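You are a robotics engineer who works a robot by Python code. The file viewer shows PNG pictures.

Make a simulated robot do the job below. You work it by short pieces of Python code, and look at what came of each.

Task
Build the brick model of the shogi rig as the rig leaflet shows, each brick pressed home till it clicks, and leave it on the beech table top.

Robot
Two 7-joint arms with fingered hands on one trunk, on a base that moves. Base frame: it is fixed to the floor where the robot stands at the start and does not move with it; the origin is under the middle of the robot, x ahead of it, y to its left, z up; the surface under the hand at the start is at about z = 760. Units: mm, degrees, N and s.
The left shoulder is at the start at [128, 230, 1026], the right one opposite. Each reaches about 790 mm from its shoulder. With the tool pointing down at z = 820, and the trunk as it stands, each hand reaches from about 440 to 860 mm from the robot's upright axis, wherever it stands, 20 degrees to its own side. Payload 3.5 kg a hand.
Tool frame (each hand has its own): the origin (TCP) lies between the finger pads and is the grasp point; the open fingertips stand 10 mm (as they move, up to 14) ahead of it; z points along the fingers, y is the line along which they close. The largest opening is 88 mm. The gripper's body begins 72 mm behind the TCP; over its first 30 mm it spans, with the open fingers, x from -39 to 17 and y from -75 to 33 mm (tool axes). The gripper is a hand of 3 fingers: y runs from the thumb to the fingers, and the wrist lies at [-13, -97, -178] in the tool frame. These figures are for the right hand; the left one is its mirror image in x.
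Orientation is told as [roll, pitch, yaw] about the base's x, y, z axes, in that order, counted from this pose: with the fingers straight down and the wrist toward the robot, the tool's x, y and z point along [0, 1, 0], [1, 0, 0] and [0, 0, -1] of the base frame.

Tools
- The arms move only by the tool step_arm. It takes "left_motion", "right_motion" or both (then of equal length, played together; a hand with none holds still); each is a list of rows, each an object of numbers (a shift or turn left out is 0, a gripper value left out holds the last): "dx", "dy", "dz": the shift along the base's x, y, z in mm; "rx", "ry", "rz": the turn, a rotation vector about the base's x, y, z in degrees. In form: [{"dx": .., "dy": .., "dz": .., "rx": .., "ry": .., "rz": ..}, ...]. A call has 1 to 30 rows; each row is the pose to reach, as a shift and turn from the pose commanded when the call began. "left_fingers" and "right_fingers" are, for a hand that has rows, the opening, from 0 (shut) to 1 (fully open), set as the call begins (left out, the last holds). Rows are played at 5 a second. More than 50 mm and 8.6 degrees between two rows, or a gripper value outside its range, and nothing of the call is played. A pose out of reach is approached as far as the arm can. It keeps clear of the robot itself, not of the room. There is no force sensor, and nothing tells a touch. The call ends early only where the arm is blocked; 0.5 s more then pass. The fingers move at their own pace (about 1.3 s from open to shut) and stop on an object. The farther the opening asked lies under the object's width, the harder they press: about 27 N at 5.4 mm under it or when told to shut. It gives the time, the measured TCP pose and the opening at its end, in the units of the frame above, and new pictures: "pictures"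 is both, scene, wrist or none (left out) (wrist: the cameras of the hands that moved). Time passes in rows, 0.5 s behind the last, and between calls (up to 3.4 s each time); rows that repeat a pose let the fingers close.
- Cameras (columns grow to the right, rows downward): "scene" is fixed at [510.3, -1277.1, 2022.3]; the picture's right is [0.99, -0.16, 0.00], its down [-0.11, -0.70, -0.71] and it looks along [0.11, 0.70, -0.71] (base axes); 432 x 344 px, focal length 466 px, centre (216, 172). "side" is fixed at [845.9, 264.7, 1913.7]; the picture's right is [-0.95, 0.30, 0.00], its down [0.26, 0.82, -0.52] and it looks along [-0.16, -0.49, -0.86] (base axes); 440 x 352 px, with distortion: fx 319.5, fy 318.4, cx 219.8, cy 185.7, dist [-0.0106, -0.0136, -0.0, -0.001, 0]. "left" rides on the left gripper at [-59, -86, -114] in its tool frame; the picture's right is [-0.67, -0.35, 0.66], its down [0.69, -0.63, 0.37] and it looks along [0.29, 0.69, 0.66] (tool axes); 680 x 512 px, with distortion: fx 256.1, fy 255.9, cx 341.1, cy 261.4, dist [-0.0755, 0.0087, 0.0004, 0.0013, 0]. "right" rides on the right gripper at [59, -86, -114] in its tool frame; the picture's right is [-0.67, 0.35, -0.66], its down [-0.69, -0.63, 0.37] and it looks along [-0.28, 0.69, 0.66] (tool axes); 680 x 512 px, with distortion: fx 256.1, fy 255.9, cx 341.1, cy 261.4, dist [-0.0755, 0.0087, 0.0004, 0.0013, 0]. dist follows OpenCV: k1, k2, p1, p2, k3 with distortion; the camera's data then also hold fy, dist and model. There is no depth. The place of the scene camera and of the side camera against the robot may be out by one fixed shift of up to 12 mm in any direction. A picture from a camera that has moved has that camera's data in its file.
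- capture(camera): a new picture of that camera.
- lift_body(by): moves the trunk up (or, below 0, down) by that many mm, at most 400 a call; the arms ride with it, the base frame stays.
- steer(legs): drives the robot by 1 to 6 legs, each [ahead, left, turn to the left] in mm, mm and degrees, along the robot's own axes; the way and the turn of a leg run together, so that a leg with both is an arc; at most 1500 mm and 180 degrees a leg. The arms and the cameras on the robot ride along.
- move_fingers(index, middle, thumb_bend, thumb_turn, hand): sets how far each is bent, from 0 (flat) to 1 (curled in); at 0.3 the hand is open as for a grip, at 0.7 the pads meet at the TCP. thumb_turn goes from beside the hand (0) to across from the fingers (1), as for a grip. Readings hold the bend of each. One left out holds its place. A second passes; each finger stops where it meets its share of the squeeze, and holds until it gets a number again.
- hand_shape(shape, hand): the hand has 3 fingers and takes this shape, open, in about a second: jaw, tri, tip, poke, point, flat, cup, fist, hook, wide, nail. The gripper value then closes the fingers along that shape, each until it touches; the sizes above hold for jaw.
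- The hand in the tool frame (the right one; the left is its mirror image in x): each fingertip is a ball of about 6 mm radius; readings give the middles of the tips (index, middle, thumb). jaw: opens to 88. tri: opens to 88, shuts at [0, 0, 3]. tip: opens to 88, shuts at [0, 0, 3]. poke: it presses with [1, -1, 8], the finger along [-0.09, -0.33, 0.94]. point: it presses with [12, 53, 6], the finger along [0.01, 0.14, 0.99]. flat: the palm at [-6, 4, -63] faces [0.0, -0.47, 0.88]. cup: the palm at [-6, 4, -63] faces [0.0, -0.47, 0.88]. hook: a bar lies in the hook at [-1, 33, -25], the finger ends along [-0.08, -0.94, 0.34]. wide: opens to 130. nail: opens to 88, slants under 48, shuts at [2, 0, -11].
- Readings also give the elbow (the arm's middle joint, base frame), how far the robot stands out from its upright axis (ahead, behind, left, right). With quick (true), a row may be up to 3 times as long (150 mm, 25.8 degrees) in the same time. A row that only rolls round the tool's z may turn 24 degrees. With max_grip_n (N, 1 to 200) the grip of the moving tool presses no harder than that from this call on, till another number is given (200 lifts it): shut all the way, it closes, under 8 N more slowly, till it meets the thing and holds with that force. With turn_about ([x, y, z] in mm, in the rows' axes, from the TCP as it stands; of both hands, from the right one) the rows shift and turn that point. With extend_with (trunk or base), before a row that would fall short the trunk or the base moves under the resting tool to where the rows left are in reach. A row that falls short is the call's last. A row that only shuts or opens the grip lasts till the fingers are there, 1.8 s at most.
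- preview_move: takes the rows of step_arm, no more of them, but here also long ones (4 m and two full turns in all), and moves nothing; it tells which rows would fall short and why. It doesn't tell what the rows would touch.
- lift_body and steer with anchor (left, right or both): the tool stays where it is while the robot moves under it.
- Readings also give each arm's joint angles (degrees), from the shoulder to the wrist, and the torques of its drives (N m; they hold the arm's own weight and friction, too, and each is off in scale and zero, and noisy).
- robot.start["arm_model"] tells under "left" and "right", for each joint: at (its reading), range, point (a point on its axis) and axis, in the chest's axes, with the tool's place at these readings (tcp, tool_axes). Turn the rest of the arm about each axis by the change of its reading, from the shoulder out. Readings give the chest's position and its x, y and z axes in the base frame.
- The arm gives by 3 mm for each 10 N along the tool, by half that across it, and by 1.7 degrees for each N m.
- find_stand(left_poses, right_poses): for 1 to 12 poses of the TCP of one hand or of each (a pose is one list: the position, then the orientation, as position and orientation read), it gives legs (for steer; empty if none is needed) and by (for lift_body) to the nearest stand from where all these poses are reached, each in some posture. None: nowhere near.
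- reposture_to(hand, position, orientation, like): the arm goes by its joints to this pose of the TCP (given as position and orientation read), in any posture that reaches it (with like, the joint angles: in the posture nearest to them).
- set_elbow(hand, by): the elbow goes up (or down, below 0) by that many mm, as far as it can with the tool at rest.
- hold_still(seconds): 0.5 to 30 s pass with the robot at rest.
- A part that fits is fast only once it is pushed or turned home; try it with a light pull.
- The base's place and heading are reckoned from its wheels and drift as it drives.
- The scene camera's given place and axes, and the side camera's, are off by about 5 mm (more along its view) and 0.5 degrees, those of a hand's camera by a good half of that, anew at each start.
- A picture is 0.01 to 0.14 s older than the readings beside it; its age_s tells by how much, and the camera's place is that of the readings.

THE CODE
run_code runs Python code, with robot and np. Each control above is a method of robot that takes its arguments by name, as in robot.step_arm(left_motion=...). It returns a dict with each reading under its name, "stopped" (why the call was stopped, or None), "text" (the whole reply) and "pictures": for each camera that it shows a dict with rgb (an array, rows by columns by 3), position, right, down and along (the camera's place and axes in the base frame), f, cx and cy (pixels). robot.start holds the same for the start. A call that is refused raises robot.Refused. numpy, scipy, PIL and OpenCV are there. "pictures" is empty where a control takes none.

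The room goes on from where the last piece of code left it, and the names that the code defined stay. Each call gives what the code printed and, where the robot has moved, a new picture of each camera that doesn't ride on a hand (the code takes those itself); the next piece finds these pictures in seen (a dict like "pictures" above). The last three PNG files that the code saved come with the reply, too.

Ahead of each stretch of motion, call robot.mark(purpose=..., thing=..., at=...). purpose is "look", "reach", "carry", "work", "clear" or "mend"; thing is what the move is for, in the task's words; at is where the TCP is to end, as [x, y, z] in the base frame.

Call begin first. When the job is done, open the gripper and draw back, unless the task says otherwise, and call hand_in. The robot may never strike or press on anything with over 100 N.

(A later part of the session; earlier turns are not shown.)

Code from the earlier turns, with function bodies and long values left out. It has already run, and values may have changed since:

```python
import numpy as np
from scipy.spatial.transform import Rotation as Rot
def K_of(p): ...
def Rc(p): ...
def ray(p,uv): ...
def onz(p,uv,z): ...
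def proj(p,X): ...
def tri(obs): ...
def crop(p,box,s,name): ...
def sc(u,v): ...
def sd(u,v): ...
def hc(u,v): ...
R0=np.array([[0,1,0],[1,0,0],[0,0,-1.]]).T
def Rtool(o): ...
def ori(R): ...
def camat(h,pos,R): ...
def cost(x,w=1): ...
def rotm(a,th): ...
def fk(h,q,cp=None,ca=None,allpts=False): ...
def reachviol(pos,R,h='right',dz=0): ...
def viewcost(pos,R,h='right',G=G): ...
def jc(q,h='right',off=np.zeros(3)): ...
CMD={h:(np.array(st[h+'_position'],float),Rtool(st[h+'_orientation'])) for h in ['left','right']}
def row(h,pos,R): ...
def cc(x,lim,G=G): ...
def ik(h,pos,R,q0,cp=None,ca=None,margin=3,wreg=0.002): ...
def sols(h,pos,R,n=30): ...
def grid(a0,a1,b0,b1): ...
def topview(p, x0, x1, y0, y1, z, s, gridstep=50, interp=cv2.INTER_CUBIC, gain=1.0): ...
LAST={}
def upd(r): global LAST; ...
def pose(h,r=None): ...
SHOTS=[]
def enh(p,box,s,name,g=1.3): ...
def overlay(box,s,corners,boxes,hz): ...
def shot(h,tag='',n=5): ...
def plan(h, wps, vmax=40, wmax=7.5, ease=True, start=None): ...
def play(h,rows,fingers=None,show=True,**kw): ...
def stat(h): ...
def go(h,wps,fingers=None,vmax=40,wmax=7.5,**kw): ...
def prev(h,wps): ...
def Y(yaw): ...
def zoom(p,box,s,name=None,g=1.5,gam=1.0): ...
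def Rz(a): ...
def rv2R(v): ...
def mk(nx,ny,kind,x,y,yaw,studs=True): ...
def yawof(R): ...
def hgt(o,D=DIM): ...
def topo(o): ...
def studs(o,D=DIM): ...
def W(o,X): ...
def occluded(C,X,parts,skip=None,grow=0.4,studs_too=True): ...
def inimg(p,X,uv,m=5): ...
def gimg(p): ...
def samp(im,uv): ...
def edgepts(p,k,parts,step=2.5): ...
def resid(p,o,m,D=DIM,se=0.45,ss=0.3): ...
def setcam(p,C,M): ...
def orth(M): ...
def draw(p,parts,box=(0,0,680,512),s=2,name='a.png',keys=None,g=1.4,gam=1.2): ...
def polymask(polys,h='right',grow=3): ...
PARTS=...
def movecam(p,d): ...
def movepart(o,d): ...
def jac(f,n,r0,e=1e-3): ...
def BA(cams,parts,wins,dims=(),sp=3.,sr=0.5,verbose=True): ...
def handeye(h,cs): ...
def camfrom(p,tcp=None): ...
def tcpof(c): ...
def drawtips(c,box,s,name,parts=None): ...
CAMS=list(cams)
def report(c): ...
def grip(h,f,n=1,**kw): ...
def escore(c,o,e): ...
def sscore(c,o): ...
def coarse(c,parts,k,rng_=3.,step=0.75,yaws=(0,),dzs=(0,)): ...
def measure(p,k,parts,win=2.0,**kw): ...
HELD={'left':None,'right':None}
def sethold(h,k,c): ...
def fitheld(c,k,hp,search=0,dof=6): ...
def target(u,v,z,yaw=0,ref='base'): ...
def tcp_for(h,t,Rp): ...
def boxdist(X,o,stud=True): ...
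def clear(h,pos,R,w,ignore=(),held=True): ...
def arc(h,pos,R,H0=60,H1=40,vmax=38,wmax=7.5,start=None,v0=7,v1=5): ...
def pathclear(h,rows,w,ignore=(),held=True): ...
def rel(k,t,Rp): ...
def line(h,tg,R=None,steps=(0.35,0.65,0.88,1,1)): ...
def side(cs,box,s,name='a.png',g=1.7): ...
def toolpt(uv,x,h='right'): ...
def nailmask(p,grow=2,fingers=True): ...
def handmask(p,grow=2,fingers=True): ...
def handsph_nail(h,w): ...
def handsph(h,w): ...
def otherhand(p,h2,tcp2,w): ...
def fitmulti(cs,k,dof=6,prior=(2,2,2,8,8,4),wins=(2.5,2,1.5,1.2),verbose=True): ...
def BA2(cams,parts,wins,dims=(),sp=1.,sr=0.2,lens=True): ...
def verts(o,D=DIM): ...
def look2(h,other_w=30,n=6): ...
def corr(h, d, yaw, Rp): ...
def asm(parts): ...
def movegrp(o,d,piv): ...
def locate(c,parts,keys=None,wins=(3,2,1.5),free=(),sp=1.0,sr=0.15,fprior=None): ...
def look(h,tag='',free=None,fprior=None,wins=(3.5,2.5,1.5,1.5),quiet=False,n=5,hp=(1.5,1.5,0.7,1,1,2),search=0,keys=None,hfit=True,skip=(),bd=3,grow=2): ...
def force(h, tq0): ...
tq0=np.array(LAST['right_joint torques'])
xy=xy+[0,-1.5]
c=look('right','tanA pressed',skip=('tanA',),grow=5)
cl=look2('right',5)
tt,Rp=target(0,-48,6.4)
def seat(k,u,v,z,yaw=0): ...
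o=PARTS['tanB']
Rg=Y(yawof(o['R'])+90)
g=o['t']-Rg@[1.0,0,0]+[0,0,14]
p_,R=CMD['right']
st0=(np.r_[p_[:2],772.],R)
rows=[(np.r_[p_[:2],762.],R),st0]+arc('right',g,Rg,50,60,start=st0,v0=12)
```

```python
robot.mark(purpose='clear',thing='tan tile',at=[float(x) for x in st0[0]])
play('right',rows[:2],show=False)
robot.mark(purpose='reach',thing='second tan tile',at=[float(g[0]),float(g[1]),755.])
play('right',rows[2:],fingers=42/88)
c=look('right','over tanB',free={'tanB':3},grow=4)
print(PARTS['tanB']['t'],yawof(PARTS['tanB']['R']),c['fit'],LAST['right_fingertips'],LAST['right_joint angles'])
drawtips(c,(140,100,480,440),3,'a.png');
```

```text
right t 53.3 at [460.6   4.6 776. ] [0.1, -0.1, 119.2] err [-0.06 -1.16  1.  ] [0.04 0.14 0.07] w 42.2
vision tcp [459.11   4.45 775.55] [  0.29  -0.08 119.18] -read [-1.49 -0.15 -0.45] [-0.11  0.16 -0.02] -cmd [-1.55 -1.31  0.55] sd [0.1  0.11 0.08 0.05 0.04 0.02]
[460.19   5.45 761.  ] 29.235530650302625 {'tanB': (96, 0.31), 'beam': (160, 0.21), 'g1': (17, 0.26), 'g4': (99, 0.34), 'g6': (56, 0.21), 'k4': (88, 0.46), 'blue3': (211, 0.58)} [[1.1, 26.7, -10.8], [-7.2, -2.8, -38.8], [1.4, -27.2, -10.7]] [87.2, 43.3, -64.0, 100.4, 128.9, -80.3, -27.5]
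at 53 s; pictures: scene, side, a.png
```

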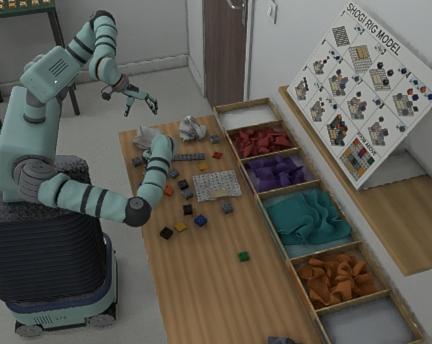

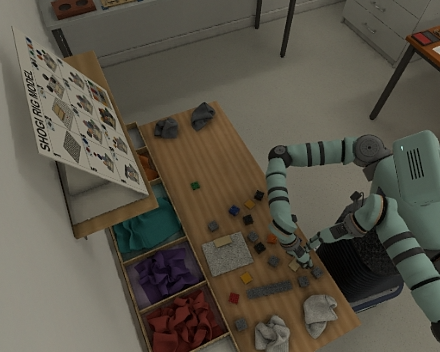

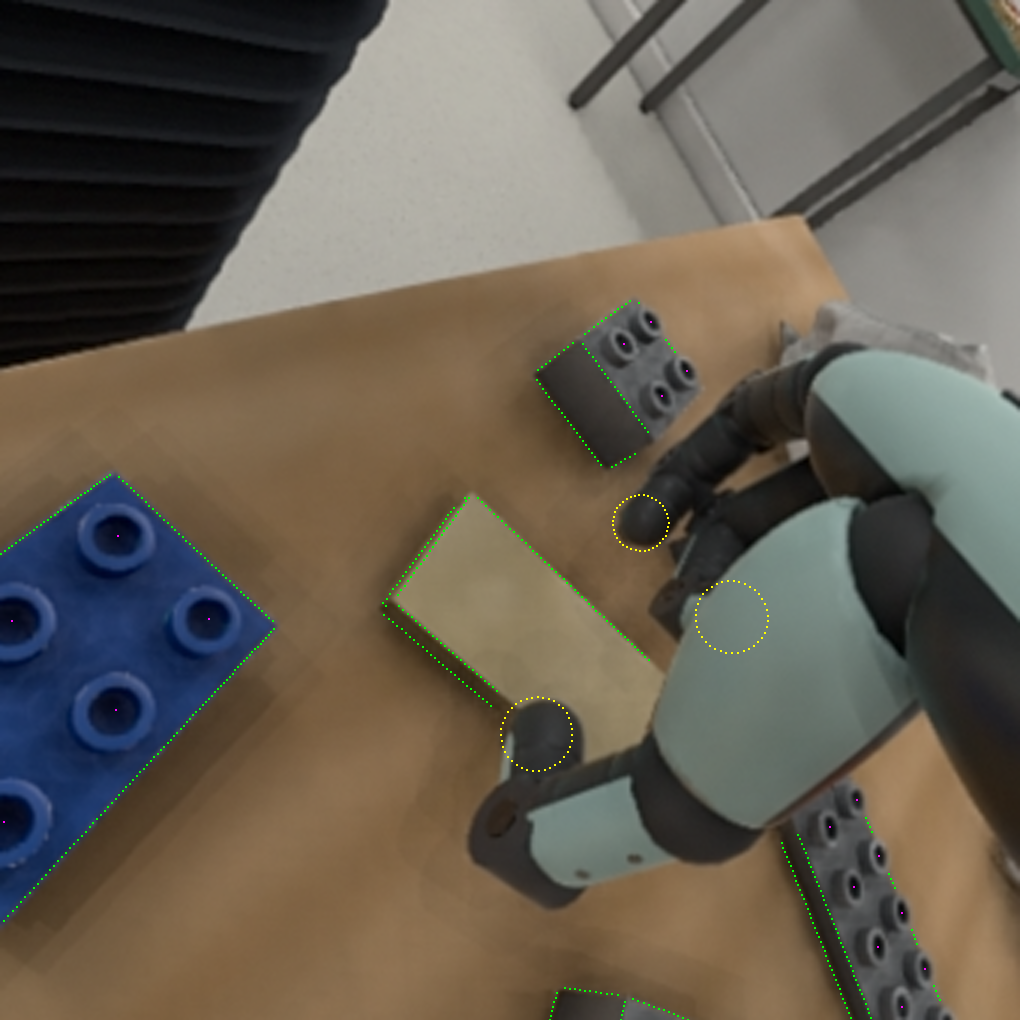

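```python
def lastcam(h): return [x for x in CAMS if x['hand']==h][-1]
def err(h): return tcpof(lastcam(h))[0]-CMD[h][0]
o=PARTS['tanB'];Rg=Y(yawof(o['R'])+90);g=o['t']-Rg@[1.3,0,0];e=err('right')
print(clear('right',np.r_[g[:2],755],Rg,42,('tanB',)))
tg=np.r_[g[:2]-e[:2],753.3];tq0=np.array(LAST['right_joint torques'])
play('right',line('right',tg,Rg,steps=(0.3,0.6,0.82,0.95,1)))
print(force('right',tq0))
play('right',[(tg,Rg)]*5,fingers=0,max_grip_n=5)
print(LAST['right_fingertips'],force('right',tq0))
c=look('right','tanB closed',skip=('tanB',))
PARTS['tanB'].update(on='hand');fitheld(c,'tanB',(2,2,3),2.4,3);sethold('right','tanB',c)
q=dict(c);q['mask']=c['hmask'];drawtips(q,(250,230,400,380),6,'a.png');
```

```text
(5.1, 'g6')
right t 54.5 at [461.8   9.1 755. ] [0.1, -0.1, 119.2] err [-1.07  1.71  1.7 ] [ 0.04  0.14 -0.04] w 42.6
[-0.18  0.8   5.17]
right t 56.0 at [462.3   9.2 754.7] [0.1, -0.2, 119.2] err [-0.57  1.81  1.4 ] [ 0.13  0.18 -0.04] w 27.7
[[1.4, 19.6, -11.4], [-6.8, -3.8, -44.2], [1.2, -20.9, -11.6]] [1.28 1.6  4.5 ]
vision tcp [461.51   7.93 754.74] [  0.15  -0.14 119.1 ] -read [-0.79 -1.27  0.04] [-0.07  0.02 -0.1 ] -cmd [-1.35  0.54  1.44] sd [0.07 0.08 0.08 0.04 0.04 0.02]
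 held fit {'tanB': (84, 0.12)} {'tanB': array([0.17, 0.14, 0.34])}
in hand tanB [ 3.14 -1.61 -6.25] rot [ -0.15  -0.15 -88.43]
at 56 s; pictures: scene, side, a.png
```

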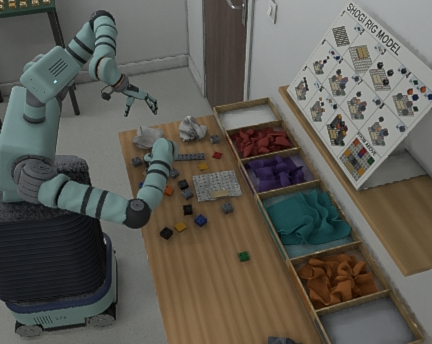

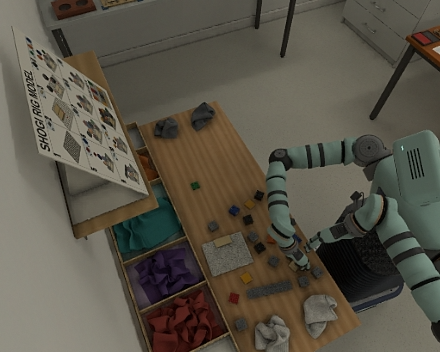

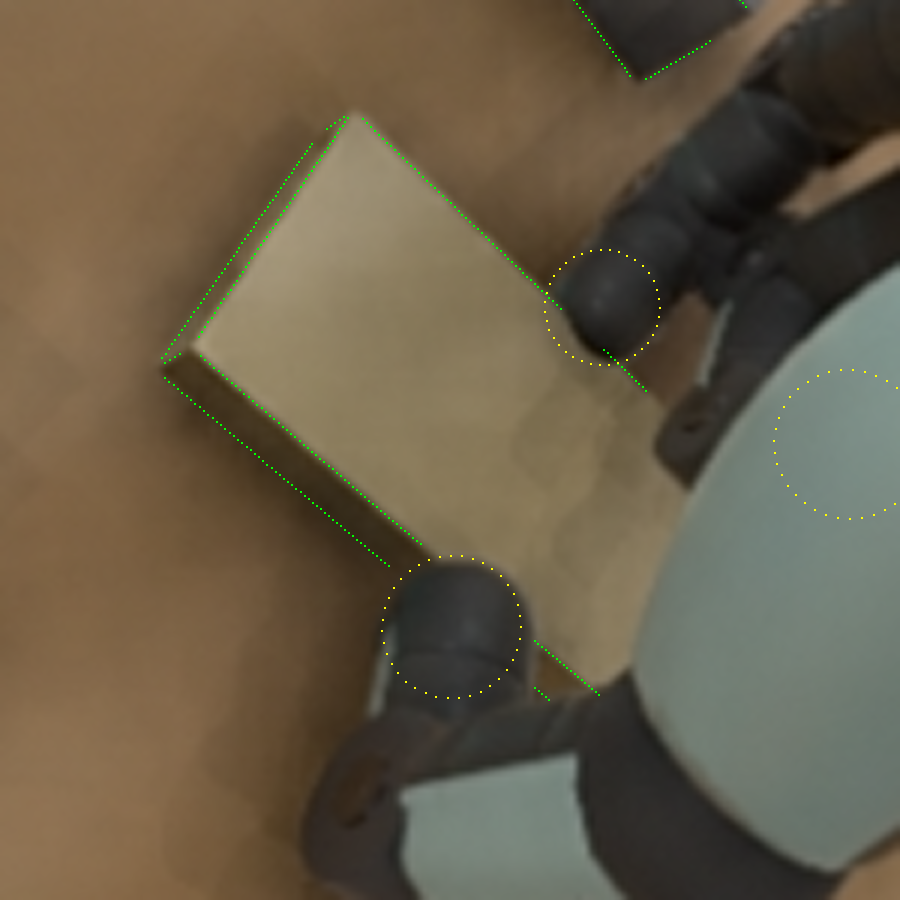

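```python
tt,Rp=target(0,-16,6.4)
k,ti,Ri=HELD['right'];yin=yawof(R0@Ri)+1.0
R=Y(yawof(Rp)-yin);pos=tt+[0,0,4.5+17]-R@(ti+[0,0.8,2])+Rp@[0,1,0]
p_,Ra=CMD['right'];st0=(p_+[0,0,13],Ra)
rows=[(p_+[0,0,5],Ra),st0]+arc('right',pos,R,60,50,start=st0,v0=14)
print(pos,ori(R),pathclear('right',rows,28))
robot.mark(purpose='carry',thing='second tan tile',at=[float(pos[0]),float(pos[1]),768.])
play('right',rows)
print(LAST['right_fingertips'],LAST['right_bend'])
c=look('right','hover tanB',hfit=False,n=3)
cl=look2('right',n=3)
q=dict(c);q['mask']=c['hmask'];drawtips(q,(250,230,400,380),6,'a.png');draw(cl,PARTS,(400,110,530,230),9,'b.png');
```

```text
[ 696.72 -117.05  784.65] [ 0.    0.   90.44] [(12.6, 'g6'), (16.1, 'g6'), (24.2, 'blue3'), (20.7, 'g4'), (27.1, 'g4'), (33.6, 'g4'), (36.9, 'k1'), (38.8, 'k1'), (39.8, 'k1'), (42.4, 'base'), (32.4, 'tanA'), (22.2, 'tanA'), (15.8, 'tanA')]
right t 59.7 at [ 697.8 -117.2  784.7] [0.1, -0.1, 90.4] err [ 1.08 -0.15  0.05] [ 0.1   0.1  -0.04] w 25.8
[[1.8, 19.1, -10.3], [-7.1, -2.9, -47.8], [1.8, -19.6, -10.9]] [0.69, 1.0, 0.5, 1.0]
vision tcp [ 696.89 -116.16  784.11] [ 0.26 -0.13 90.4 ] -read [-0.91  1.04 -0.59] [ 0.03  0.16 -0.  ] -cmd [ 0.17  0.88 -0.54] sd [0.11 0.07 0.09 0.02 0.03 0.02]
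 base [ 692.69 -101.95  761.  ] [0.   0.   3.07] moved [-0.11  0.95  0.  ] (288, 0.24)
at 60 s; pictures: scene, side, a.png, b.png
```

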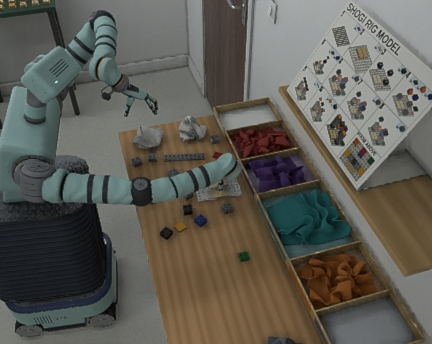

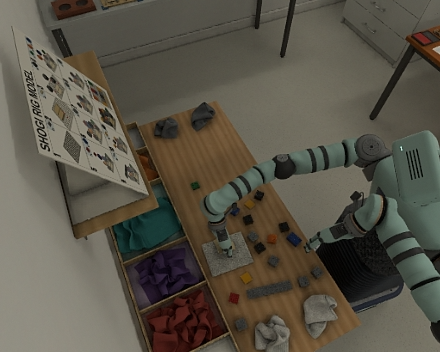

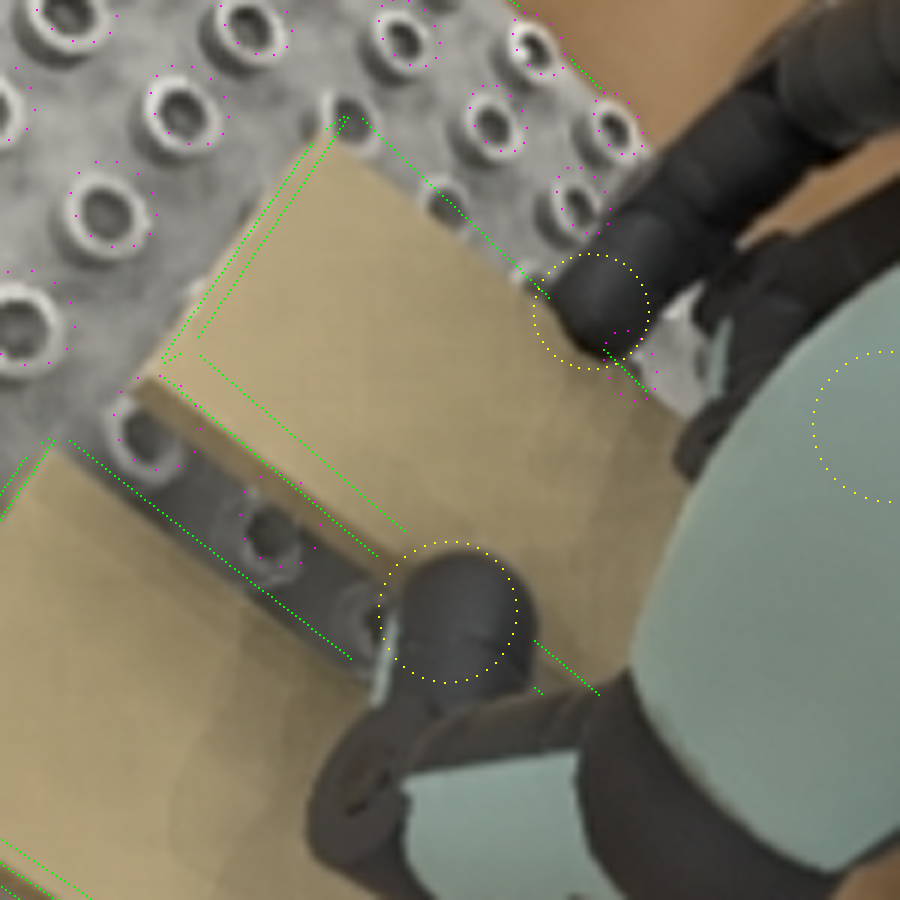

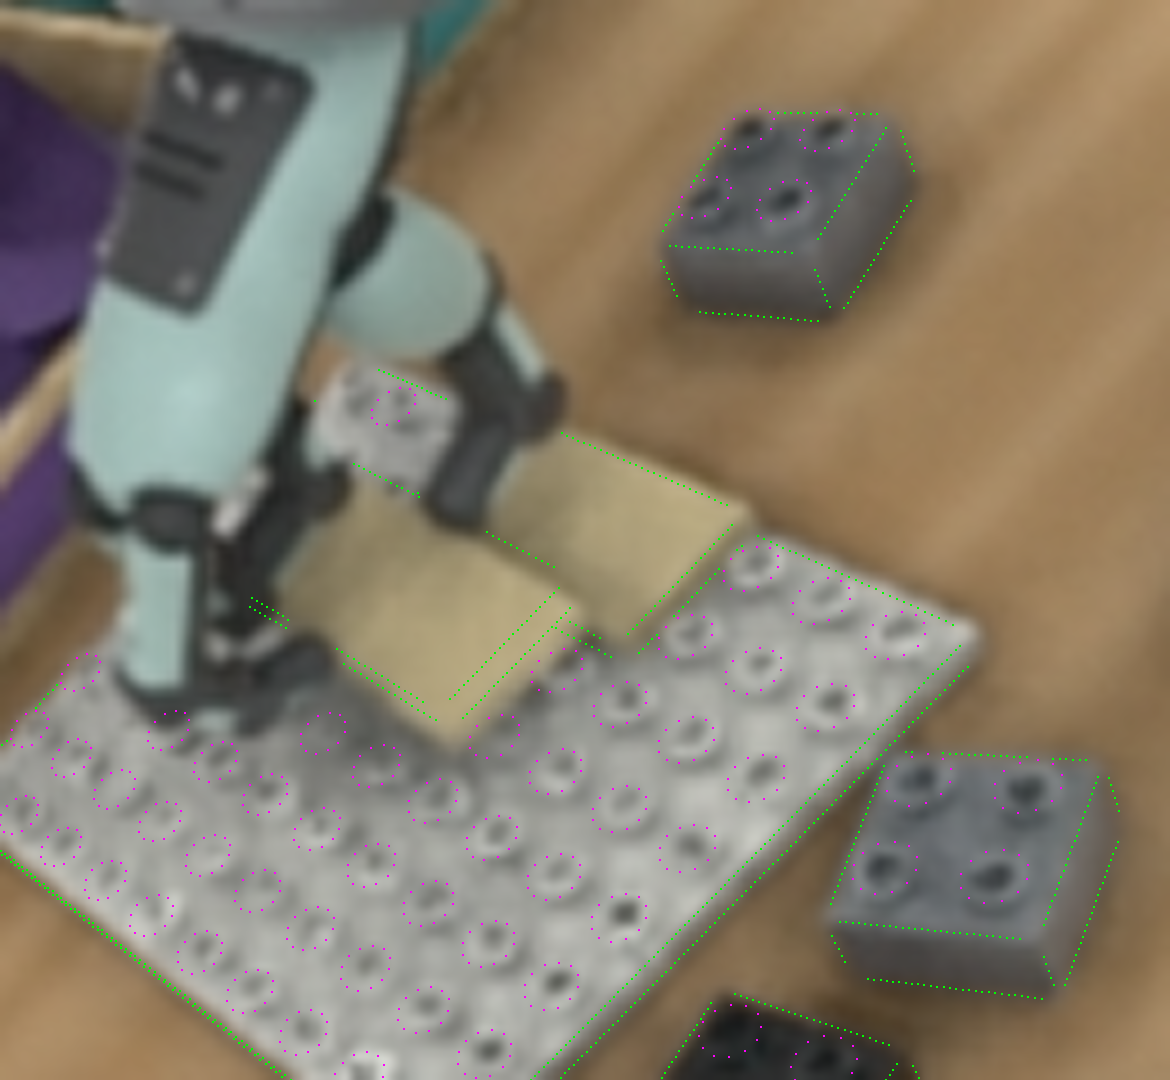

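```python
src8=r'''
def basecoarse(c,parts,rng_=6,yr=3):
    b=parts['base'];S=W(b,studs(b));uv=proj(c,S);ok=inimg(c,S,uv,20)
    idx=np.where(ok)[0]
    if len(idx)<4: return
    idx=idx[~occluded(c['position'],S[idx],{a:o for a,o in parts.items() if a!='base'},grow=4,studs_too=False)]
    idx=idx[np.argsort(np.linalg.norm(S[idx]-c['position'],axis=1))[:30]]
    if len(idx)<4: return
    th=np.linspace(0,2*np.pi,8,endpoint=False);ci=np.c_[np.cos(th),np.sin(th),0*th]
    def sc(d):
        Q=b['t']+(S[idx]-b['t'])@Rz(d[2]).T+[d[0],d[1],0]
        f=lambda r:samp(c['lum'],proj(c,(Q[:,None]+r*ci).reshape(-1,3))).mean()
        return f(3.9)-f(1.8)
    best=max(((sc((x,y,a)),(x,y,a)) for x in np.arange(-rng_,rng_+.1,1.5) for y in np.arange(-rng_,rng_+.1,1.5) for a in np.arange(-yr,yr+.1,1.5)))
    x0,y0,a0=best[1]
    best=max(((sc((x0+x,y0+y,a0+a)),(x0+x,y0+y,a0+a)) for x in np.arange(-1,1.1,.5) for y in np.arange(-1,1.1,.5) for a in np.arange(-1,1.1,.5)))
    piv=b['t'].copy()
    for m in asm(parts): parts[m]=movegrp(parts[m],np.array(best[1]),piv)
def search6(cs,k,sig,n=500,iters=4,piv=None):
    # cross-entropy search on the edge score; sig in the part's own axes
    o0=dict(PARTS[k]);qs=[]
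    for c in cs:
        q=dict(c)
        if o0.get('on')=='hand' and c.get('hmask') is not None: q['mask']=c['hmask']
        qs.append(q)
    mu=np.zeros(6);C=np.diag(np.array(sig,float)**2);pv=np.array([0,0,hgt(o0)]) if piv is None else np.array(piv)
    def mkp(d):
        q=dict(o0);q['R']=o0['R']@rv2R(d[3:]);q['t']=o0['t']+o0['R']@(pv+d[:3])-q['R']@pv;return q
    rg=np.random.default_rng(0)
    for it in range(iters):
        PARTS[k]=mkp(mu);es=[edgepts(q,k,PARTS) for q in qs]
        D=rg.multivariate_normal(mu,C,n);s=np.array([sum((escore(q,mkp(d),e)+sscore(q,mkp(d)))*len(e[0]) for q,e in zip(qs,es) if e is not None) for d in D])
        el=D[np.argsort(-s)[:n//16]];mu=el.mean(0);C=np.cov(el.T)*1.2+1e-4*np.eye(6)
    PARTS[k]=mkp(el[0]*0.5+mu*0.5)
'''
open('vis.py','a').write(src8);exec(src8)
def look(h,tag='',free=None,fprior=None,wins=(3,2,1.5,1.5),quiet=False,n=5,hp=(1.5,1.5,0.7,1,1,2),search=0,keys=None,hfit=True,skip=(),bd=3,grow=2,p=None):
    p=p or shot(h,tag,n);c=camfrom(p);c['mask']=handmask(c,grow);c['hmask']=handmask(c,fingers=False);c['cmd']=CMD[h]
    k=HELD[h][0] if HELD[h] else None
    def put():
        pos,R=tcpof(c);PARTS[k].update(t=pos+R@HELD[h][1],R=R@HELD[h][2],on='hand')
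    if k: put()
    ks=[a for a in (keys or PARTS) if a!=k and PARTS[a].get('on')!='hand' and a not in skip]
    fr=dict(free or {});fp=dict(fprior or {});b0=dict(PARTS['base']);A=asm(PARTS)
    far=np.linalg.norm(c['tcp'][0][:2]-b0['t'][:2])>130
    if bd and not far:
        fr['base']=bd;fp['base']=[3,3,2] if bd==3 else [3,3,3,3,3,2]
        lo=[a for a in ks if a not in A and a not in fr]
        if lo: c=locate(c,PARTS,lo,(3,2))
        basecoarse(c,PARTS)
    c=locate(c,PARTS,ks,wins,fr,fprior=fp)
    if not quiet:
        report(c)
        if 'base' in fr: print(' base',PARTS['base']['t'],Rot.from_matrix(PARTS['base']['R']).as_euler('xyz',degrees=True),'moved',PARTS['base']['t']-b0['t'],c['fit'].get('base'))
    if k:
        put()
        if hfit: fitheld(c,k,hp,search);sethold(h,k,c)
    CAMS.append(c);return c
c=look('right','hover tanB',hfit=False,p=[s for s in SHOTS if s['tag']=='hover tanB'][-1])
cl=locate(cl,PARTS,[a for a in PARTS if PARTS[a].get('on')!='hand'],(2,1.5))
tt,Rp=target(0,-16,6.4)
PARTS['tanB']=movepart(PARTS['tanB'],np.array([0,0,-1.5,2,-6,0]))
search6([c,cl],'tanB',(1,1,1,3,5,2));fitmulti([c,cl],'tanB',wins=(2,1.5,1.2));sethold('right','tanB',c);print('rel',rel('tanB',tt,Rp))
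q=dict(c);q['mask']=c['hmask'];drawtips(q,(250,230,400,380),6,'a.png');draw(cl,PARTS,(400,110,530,230),9,'b.png');
```

```text
vision tcp [ 696.88 -116.15  784.1 ] [ 0.26 -0.12 90.4 ] -read [-0.92  1.05 -0.6 ] [ 0.02  0.16 -0.  ] -cmd [ 0.17  0.9  -0.55] sd [0.11 0.07 0.08 0.02 0.03 0.02]
 base [ 692.76 -103.47  761.  ] [0.   0.   3.01] moved [ 0.07 -1.51  0.  ] (342, 0.15)
 multi tanB [(97, 0.25), (27, 0.18)] sd [0.29 0.36 0.51 0.68 1.44 0.88]
in hand tanB [ 2.95 -0.56 -3.51] rot [  5.23  -7.99 -88.57]
rel (array([ 0.5 ,  2.68, 20.23]), array([ 5.27, -7.78, -0.83]))
at 60 s; pictures: a.png, b.png
```

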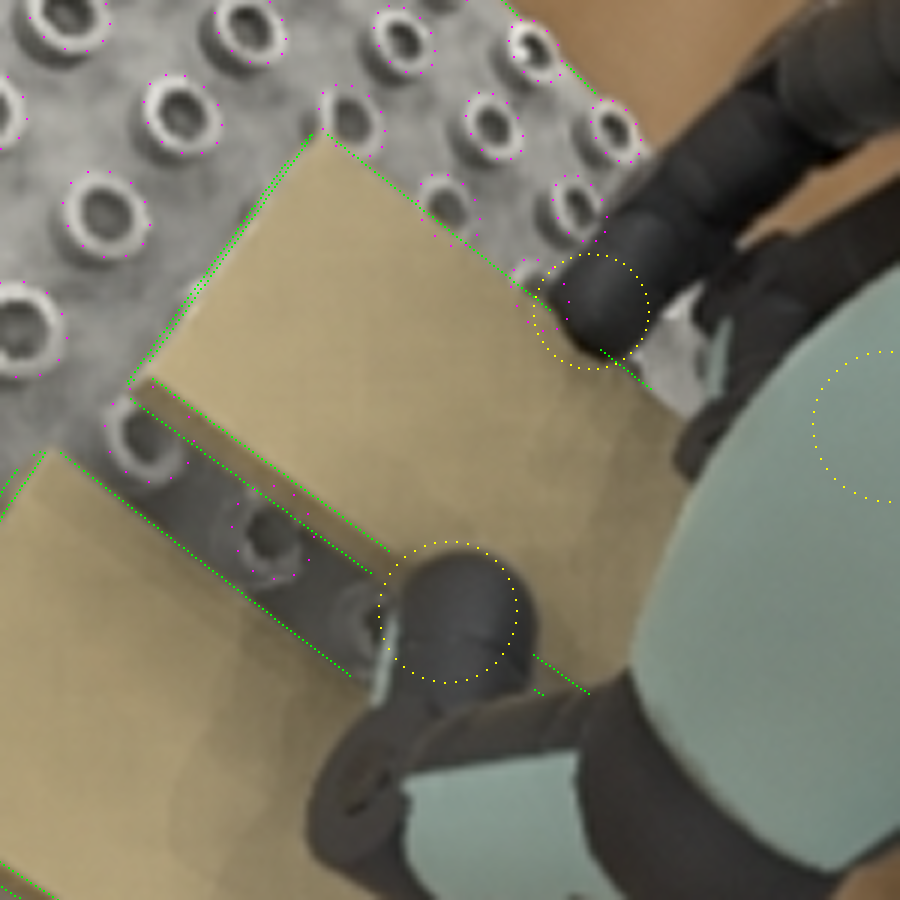

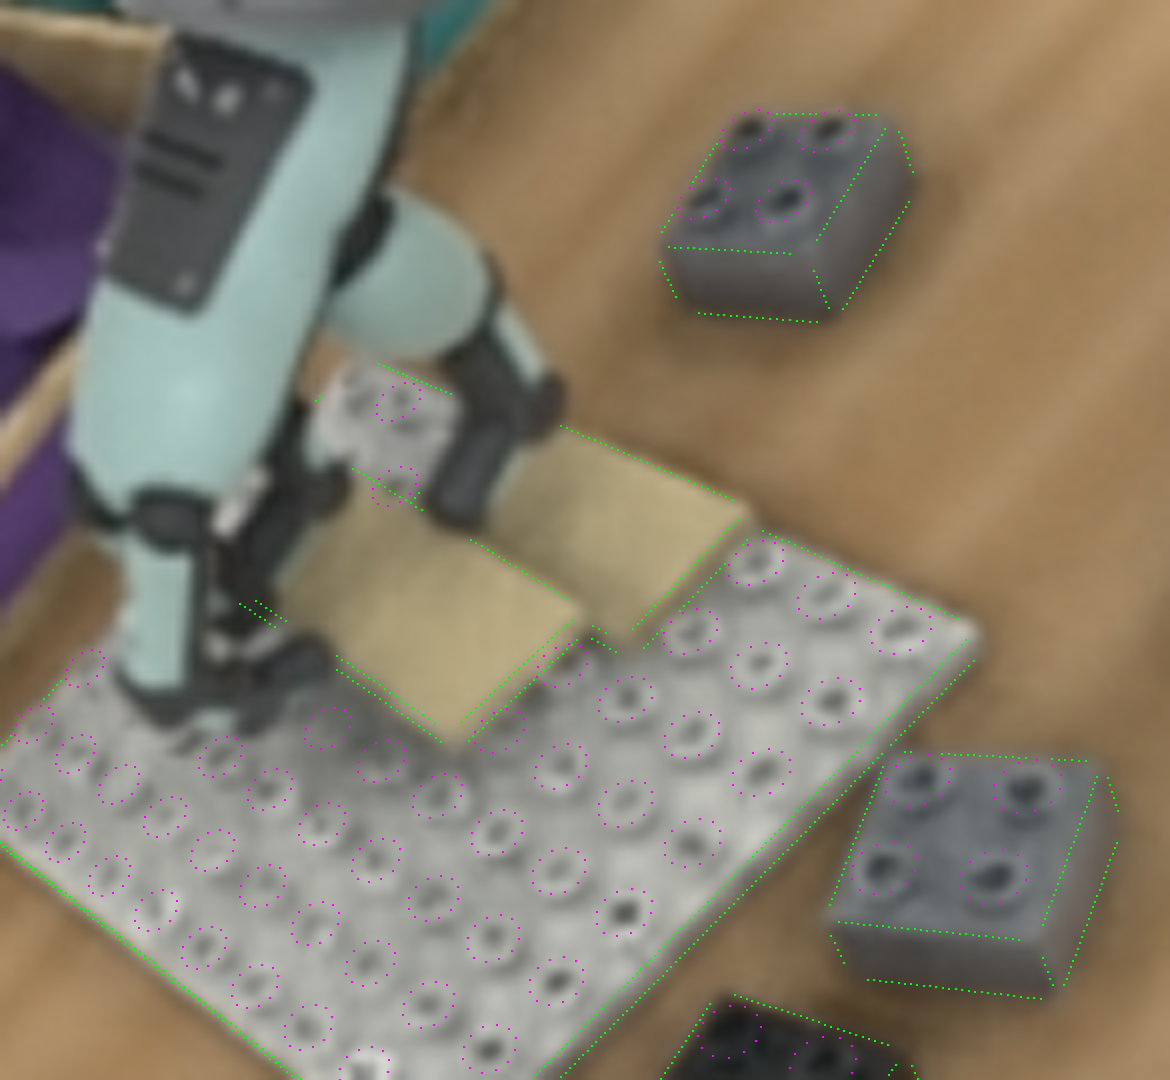

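```python
tg,R=corr('right',[-0.4,2.1,0],-0.6,Rp);p_,Ra=CMD['right'];tq0=np.array(LAST['right_joint torques'])
play('right',[(np.r_[tg[:2],z],R) for z in (780,775,771.5,769.3,768.5)])
print(LAST['right_fingertips'],force('right',tq0))
c=look('right','tanB on studs',hfit=False,n=4)
cl=look2('right',n=4);tt,Rp=target(0,-16,6.4)
PARTS['tanB'].update(t=tt+[0,0,4.8],R=Rp@rv2R(np.array([3.,0,0])))
search6([c,cl],'tanB',(1,1,1,2,2,2));fitmulti([c,cl],'tanB',wins=(2,1.5,1.2));sethold('right','tanB',c);print('rel',rel('tanB',tt,Rp))
q=dict(c);q['mask']=c['hmask'];drawtips(q,(250,230,400,380),6,'a.png');
```

```text
right t 61.0 at [ 697.6 -119.3  768.4] [0.2, -0.1, 90.9] err [ 0.38 -0.21 -0.1 ] [ 0.1   0.2  -0.14] w 25.8
[[1.8, 19.1, -10.3], [-7.1, -2.9, -47.8], [1.8, -19.6, -10.9]] [ 1.72  0.28 -0.82]
vision tcp [ 697.4  -119.14  768.73] [ 0.34 -0.13 90.9 ] -read [-0.2   0.16  0.33] [0.02 0.14 0.  ] -cmd [ 0.18 -0.05  0.23] sd [0.1  0.05 0.07 0.02 0.03 0.02]
 base [ 693.45 -103.91  761.  ] [0.  0.  3.2] moved [ 0.69 -0.44  0.  ] (353, 0.21)
 multi tanB [(73, 0.15), (23, 0.11)] sd [0.35 0.39 0.51 0.74 1.41 0.89]
in hand tanB [ 3.03 -0.42 -3.86] rot [  5.65  -3.09 -87.73]
rel (array([0.07, 0.27, 5.2 ]), array([ 5.79, -2.76,  0.1 ]))
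at 61 s; pictures: scene, side, a.png
```

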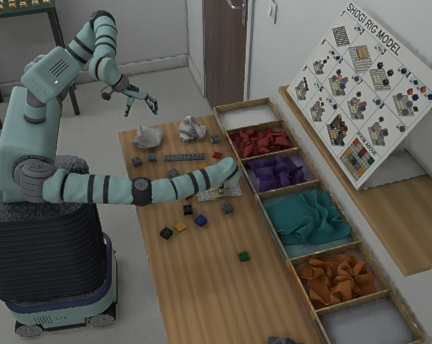

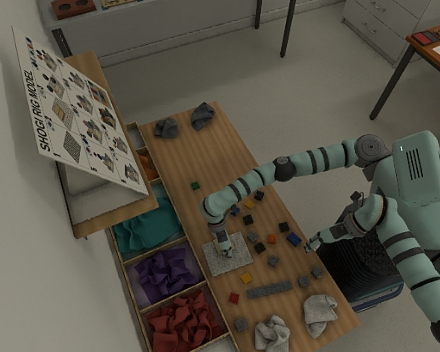

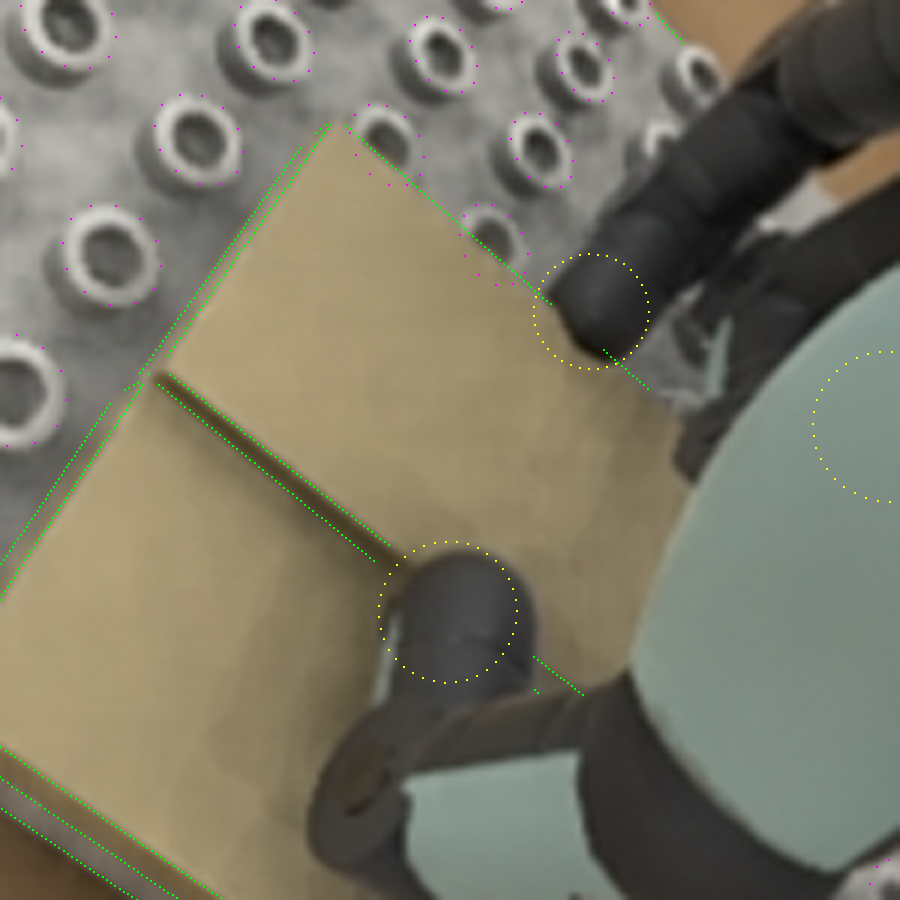

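```python
p_,R=CMD['right']
play('right',[(p_+[0,0,-1.0],R),(p_+[0,0,-1.8],R)],show=False)
print(force('right',tq0))
robot.mark(purpose='work',thing='second tan tile',at=[float(tt[0]),float(tt[1]),767.])
xy=(tt-R@[2.3,-0.3,0])[:2]
play('right',[(p_+[0,0,-0.5],R),(p_+[0,0,1],R),(p_+[0,0,4],R),(np.r_[xy,p_[2]+9],R)],fingers=37/88,max_grip_n=200)
HELD['right']=None;PARTS['tanB']['on']='loose'
c=look('right','tanB released',skip=('tanB',))
cl=look2('right',38);tt,Rp=target(0,-16,6.4)
PARTS['tanB'].update(t=tt+[0,0,4.],R=Rp@rv2R(np.array([2.,0,0])))
search6([c,cl],'tanB',(.6,.6,.6,2,1,1));fitmulti([c,cl],'tanB',wins=(2,1.5,1.2));print('rel',rel('tanB',tt,Rp))
drawtips(c,(250,230,400,380),6,'a.png');
```

```text
[ 1.74 -1.71  2.07]
right t 63.1 at [ 695.7 -119.5  777.6] [0.2, -0.2, 90.8] err [-0.94  0.04  0.1 ] [ 0.2   0.2  -0.24] w 37.6
vision tcp [ 693.92 -119.58  777.47] [ 0.3  -0.12 90.87] -read [-1.78 -0.08 -0.13] [-0.08  0.1   0.07] -cmd [-2.73 -0.04 -0.03] sd [0.1  0.06 0.07 0.02 0.03 0.02]
 base [ 692.4  -102.99  761.  ] [0.   0.   3.28] moved [-1.06  0.92  0.  ] (342, 0.17)
 multi tanB [(77, 0.13), (30, 0.3)] sd [0.4  0.37 0.49 0.74 1.47 1.  ]
rel (array([0.16, 0.29, 3.75]), array([ 5.36, -0.34, -0.16]))
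at 63 s; pictures: scene, side, a.png
```

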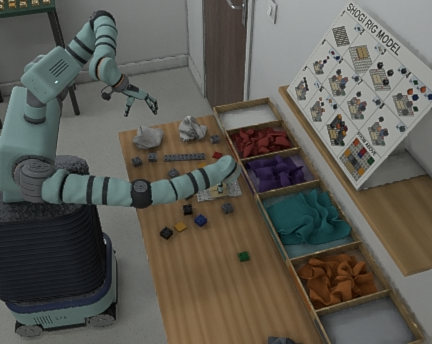

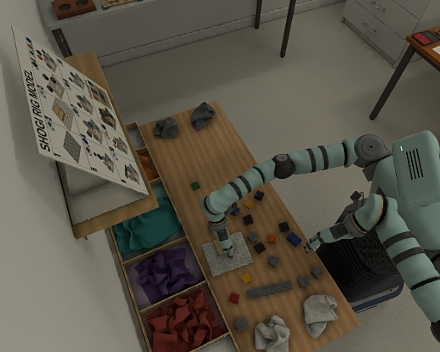

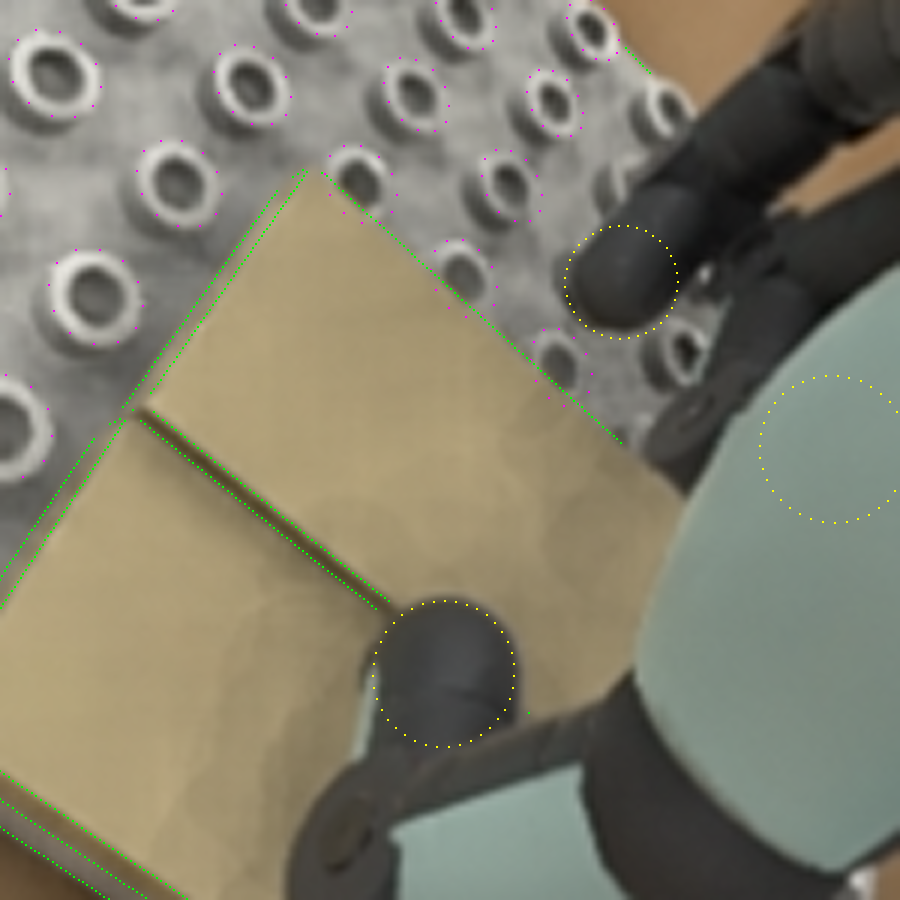

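```python
e=err('right');xy=(tt-R@[2.3,-0.3,0])[:2]-e[:2]*0.5+[0,-0.5];tq0=np.array(LAST['right_joint torques'])
play('right',[(np.r_[xy,z],R) for z in (777.5,777,775,771,766,761,756,752,751)],fingers=0)
print(LAST['right_fingertips'],force('right',tq0))
c=look('right','tanB pressed',skip=('tanB',),grow=5)
cl=look2('right',5);tt,Rp=target(0,-16,6.4)
PARTS['tanB'].update(t=tt+[0,0,0.3],R=Rp.copy())
fitmulti([c,cl],'tanB',prior=(.2,.2,2,4,4,.3));print('rel',rel('tanB',tt,Rp))
zoom(c,(230,230,400,380),6,'a.png');
```

```text
right t 66.8 at [ 697.6 -117.2  767.1] [0.1, -0.8, 90.6] err [ 0.63  1.9  16.1 ] [ 0.8   0.11 -0.44] w 0.2
[[3.8, 2.3, -11.5], [-7.2, -1.8, -48.9], [1.6, -6.0, -12.7]] [ 7.56  1.49 43.06]
vision tcp [ 695.74 -117.28  766.33] [ 0.19 -0.8  90.71] -read [-1.86 -0.08 -0.77] [0.   0.09 0.11] -cmd [-1.23  1.82 15.33] sd [0.1  0.05 0.07 0.02 0.03 0.02]
 base [ 692.41 -103.04  761.  ] [0.   0.   3.29] moved [ 0.01 -0.05  0.  ] (354, 0.2)
 multi tanB [(63, 0.09), (25, 0.25)] sd [0.16 0.19 0.45 0.5  1.02 0.28]
rel (array([0.01, 0.01, 0.29]), array([-0.84, -0.39, -0.03]))
at 67 s; pictures: scene, side, a.png
```

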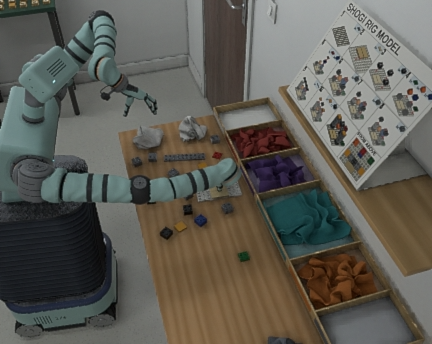

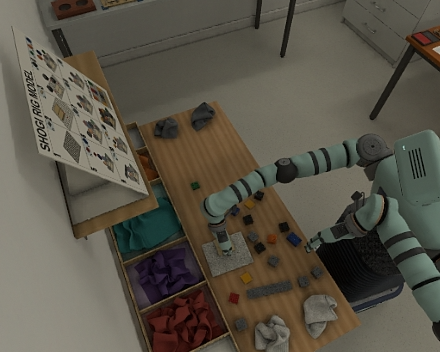

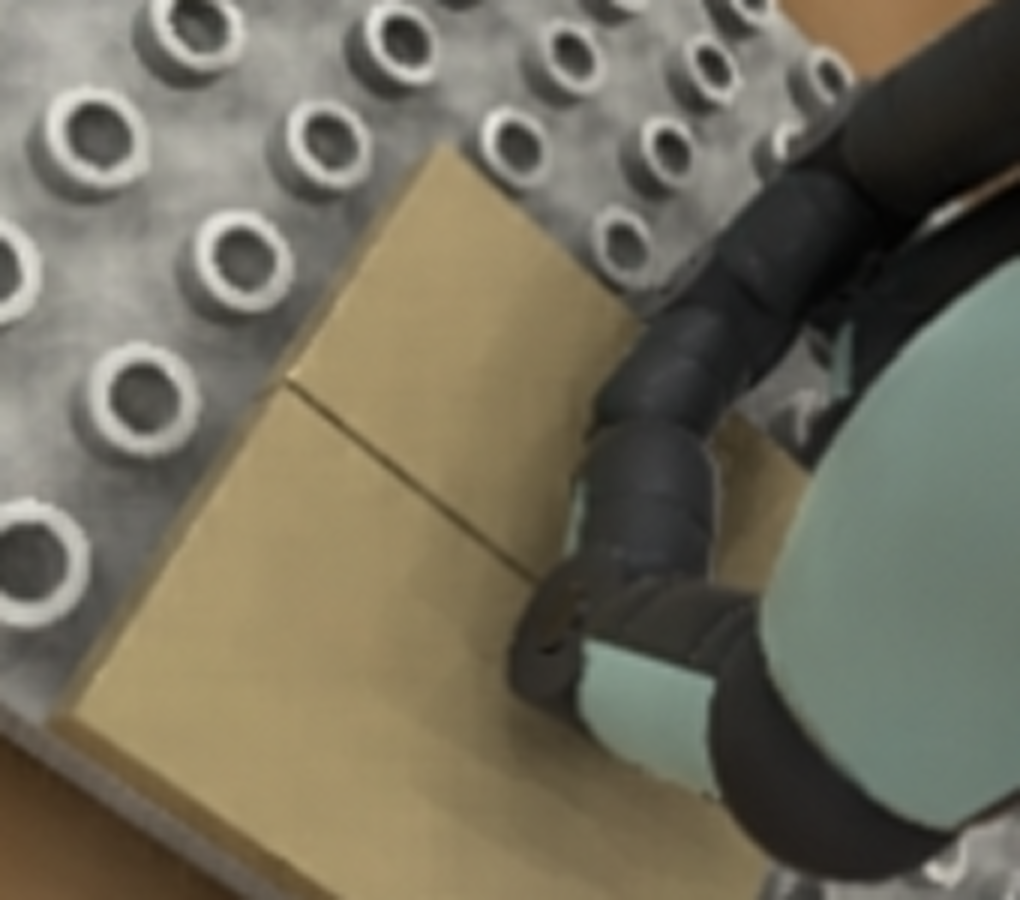

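```python
play('right',[(np.r_[xy,z],R) for z in (749,748)],show=False)
c=look('right','tanB pressed',skip=('tanB',),grow=5);print(force('right',tq0))
seat('tanB',0,-16,6.4)
robot.mark(purpose='clear',thing='second tan tile',at=[float(xy[0]),float(xy[1]),785.])
o=PARTS['k1'];Rg=Y(yawof(o['R']));g=o['t']+[0,0,62]
st0=(np.r_[xy+[0,1],775.],R)
rows=[(np.r_[xy+[0,0.5],757.],R),(np.r_[xy+[0,1],766.],R),st0]+arc('right',g,Rg,45,5,start=st0,v0=12,wmax=8.4)
print(pathclear('right',rows[3:],2))
robot.mark(purpose='reach',thing='black brick',at=[float(g[0]),float(g[1]),777.])
play('right',rows)
r=upd(robot.hand_shape(shape='jaw',hand='right'));print(r['right_fingertips'])
c=look('right','over k1',free={'k1':3});print(PARTS['k1']['t'],yawof(PARTS['k1']['R']),c['fit'])
for k in ('tanA','tanB'):
    keep=dict(PARTS[k]);fitmulti([c],k,prior=(.2,.2,2,4,4,.3));print(k,rel(k,keep['t'],keep['R']));PARTS[k]=keep
draw(c,PARTS,(130,80,450,400),3.5,'a.png');
```

```text
vision tcp [ 695.77 -116.97  765.98] [ 0.15 -0.92 90.68] -read [-1.83 -0.07 -0.72] [0.02 0.15 0.08] -cmd [-1.2   2.13 17.98] sd [0.1  0.05 0.07 0.02 0.03 0.02]
 base [ 692.38 -103.04  761.  ] [0.   0.   3.27] moved [-0.04 -0.    0.  ] (356, 0.2)
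[ 8.2  -0.05 52.3 ]
[(16.9, 'tanB'), (30.0, 'tanB'), (37.7, 'tanB'), (43.6, 'tanB'), (48.9, 'base'), (50.3, 'g3'), (45.8, 'k1'), (43.7, 'k1'), (44.4, 'k1'), (44.6, 'k1'), (43.4, 'k1')]
right t 71.3 at [570.2 -86.2 822.2] [0.0, -0.2, 16.2] err [-0.97 -0.53 -0.8 ] [ 0.06 -0.19 -0.25] w 0.2
[[3.6, 45.2, 4.1], [-9.3, 41.9, 4.7], [-0.5, -46.8, 2.1]]
vision tcp [569.93 -87.09 821.65] [ 0.   -0.17 16.23] -read [-0.47 -0.89 -0.15] [-0.01  0.03  0.03] -cmd [-1.24 -1.42 -1.35] sd [0.12 0.11 0.09 0.02 0.04 0.02]
 base [ 692.34 -102.62  761.  ] [0.   0.   3.29] moved [-0.04  0.42  0.  ] (150, 0.23)
[571.15 -85.6  761.  ] 16.344473589195317 {'base': (150, 0.23), 'tanB': (6, 0.22), 'yelB': (49, 0.37), 'red': (45, 0.41), 'green': (29, 0.45), 'beam': (266, 0.4), 'g1': (52, 0.37), 'g2': (24, 0.58), 'g3': (20, 0.22), 'g4': (125, 0.35), 'g5': (12, 1.31), 'k1': (103, 0.29), 'k2': (87, 0.53), 'k4': (8, 0.29), 'blue2': (61, 0.38), 'blue3': (112, 0.47), 'orange': (132, 0.25)}
 multi tanA [] sd [0.2 0.2 2.  4.  4.  0.3]
tanA (array([0., 0., 0.]), array([0., 0., 0.]))
 multi tanB [(6, 0.06)] sd [0.2  0.2  1.54 3.37 2.49 0.3 ]
tanB (array([-0.  ,  0.  , -0.04]), array([ 0.09, -0.18, -0.  ]))
at 73 s; pictures: scene, side, a.png
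```

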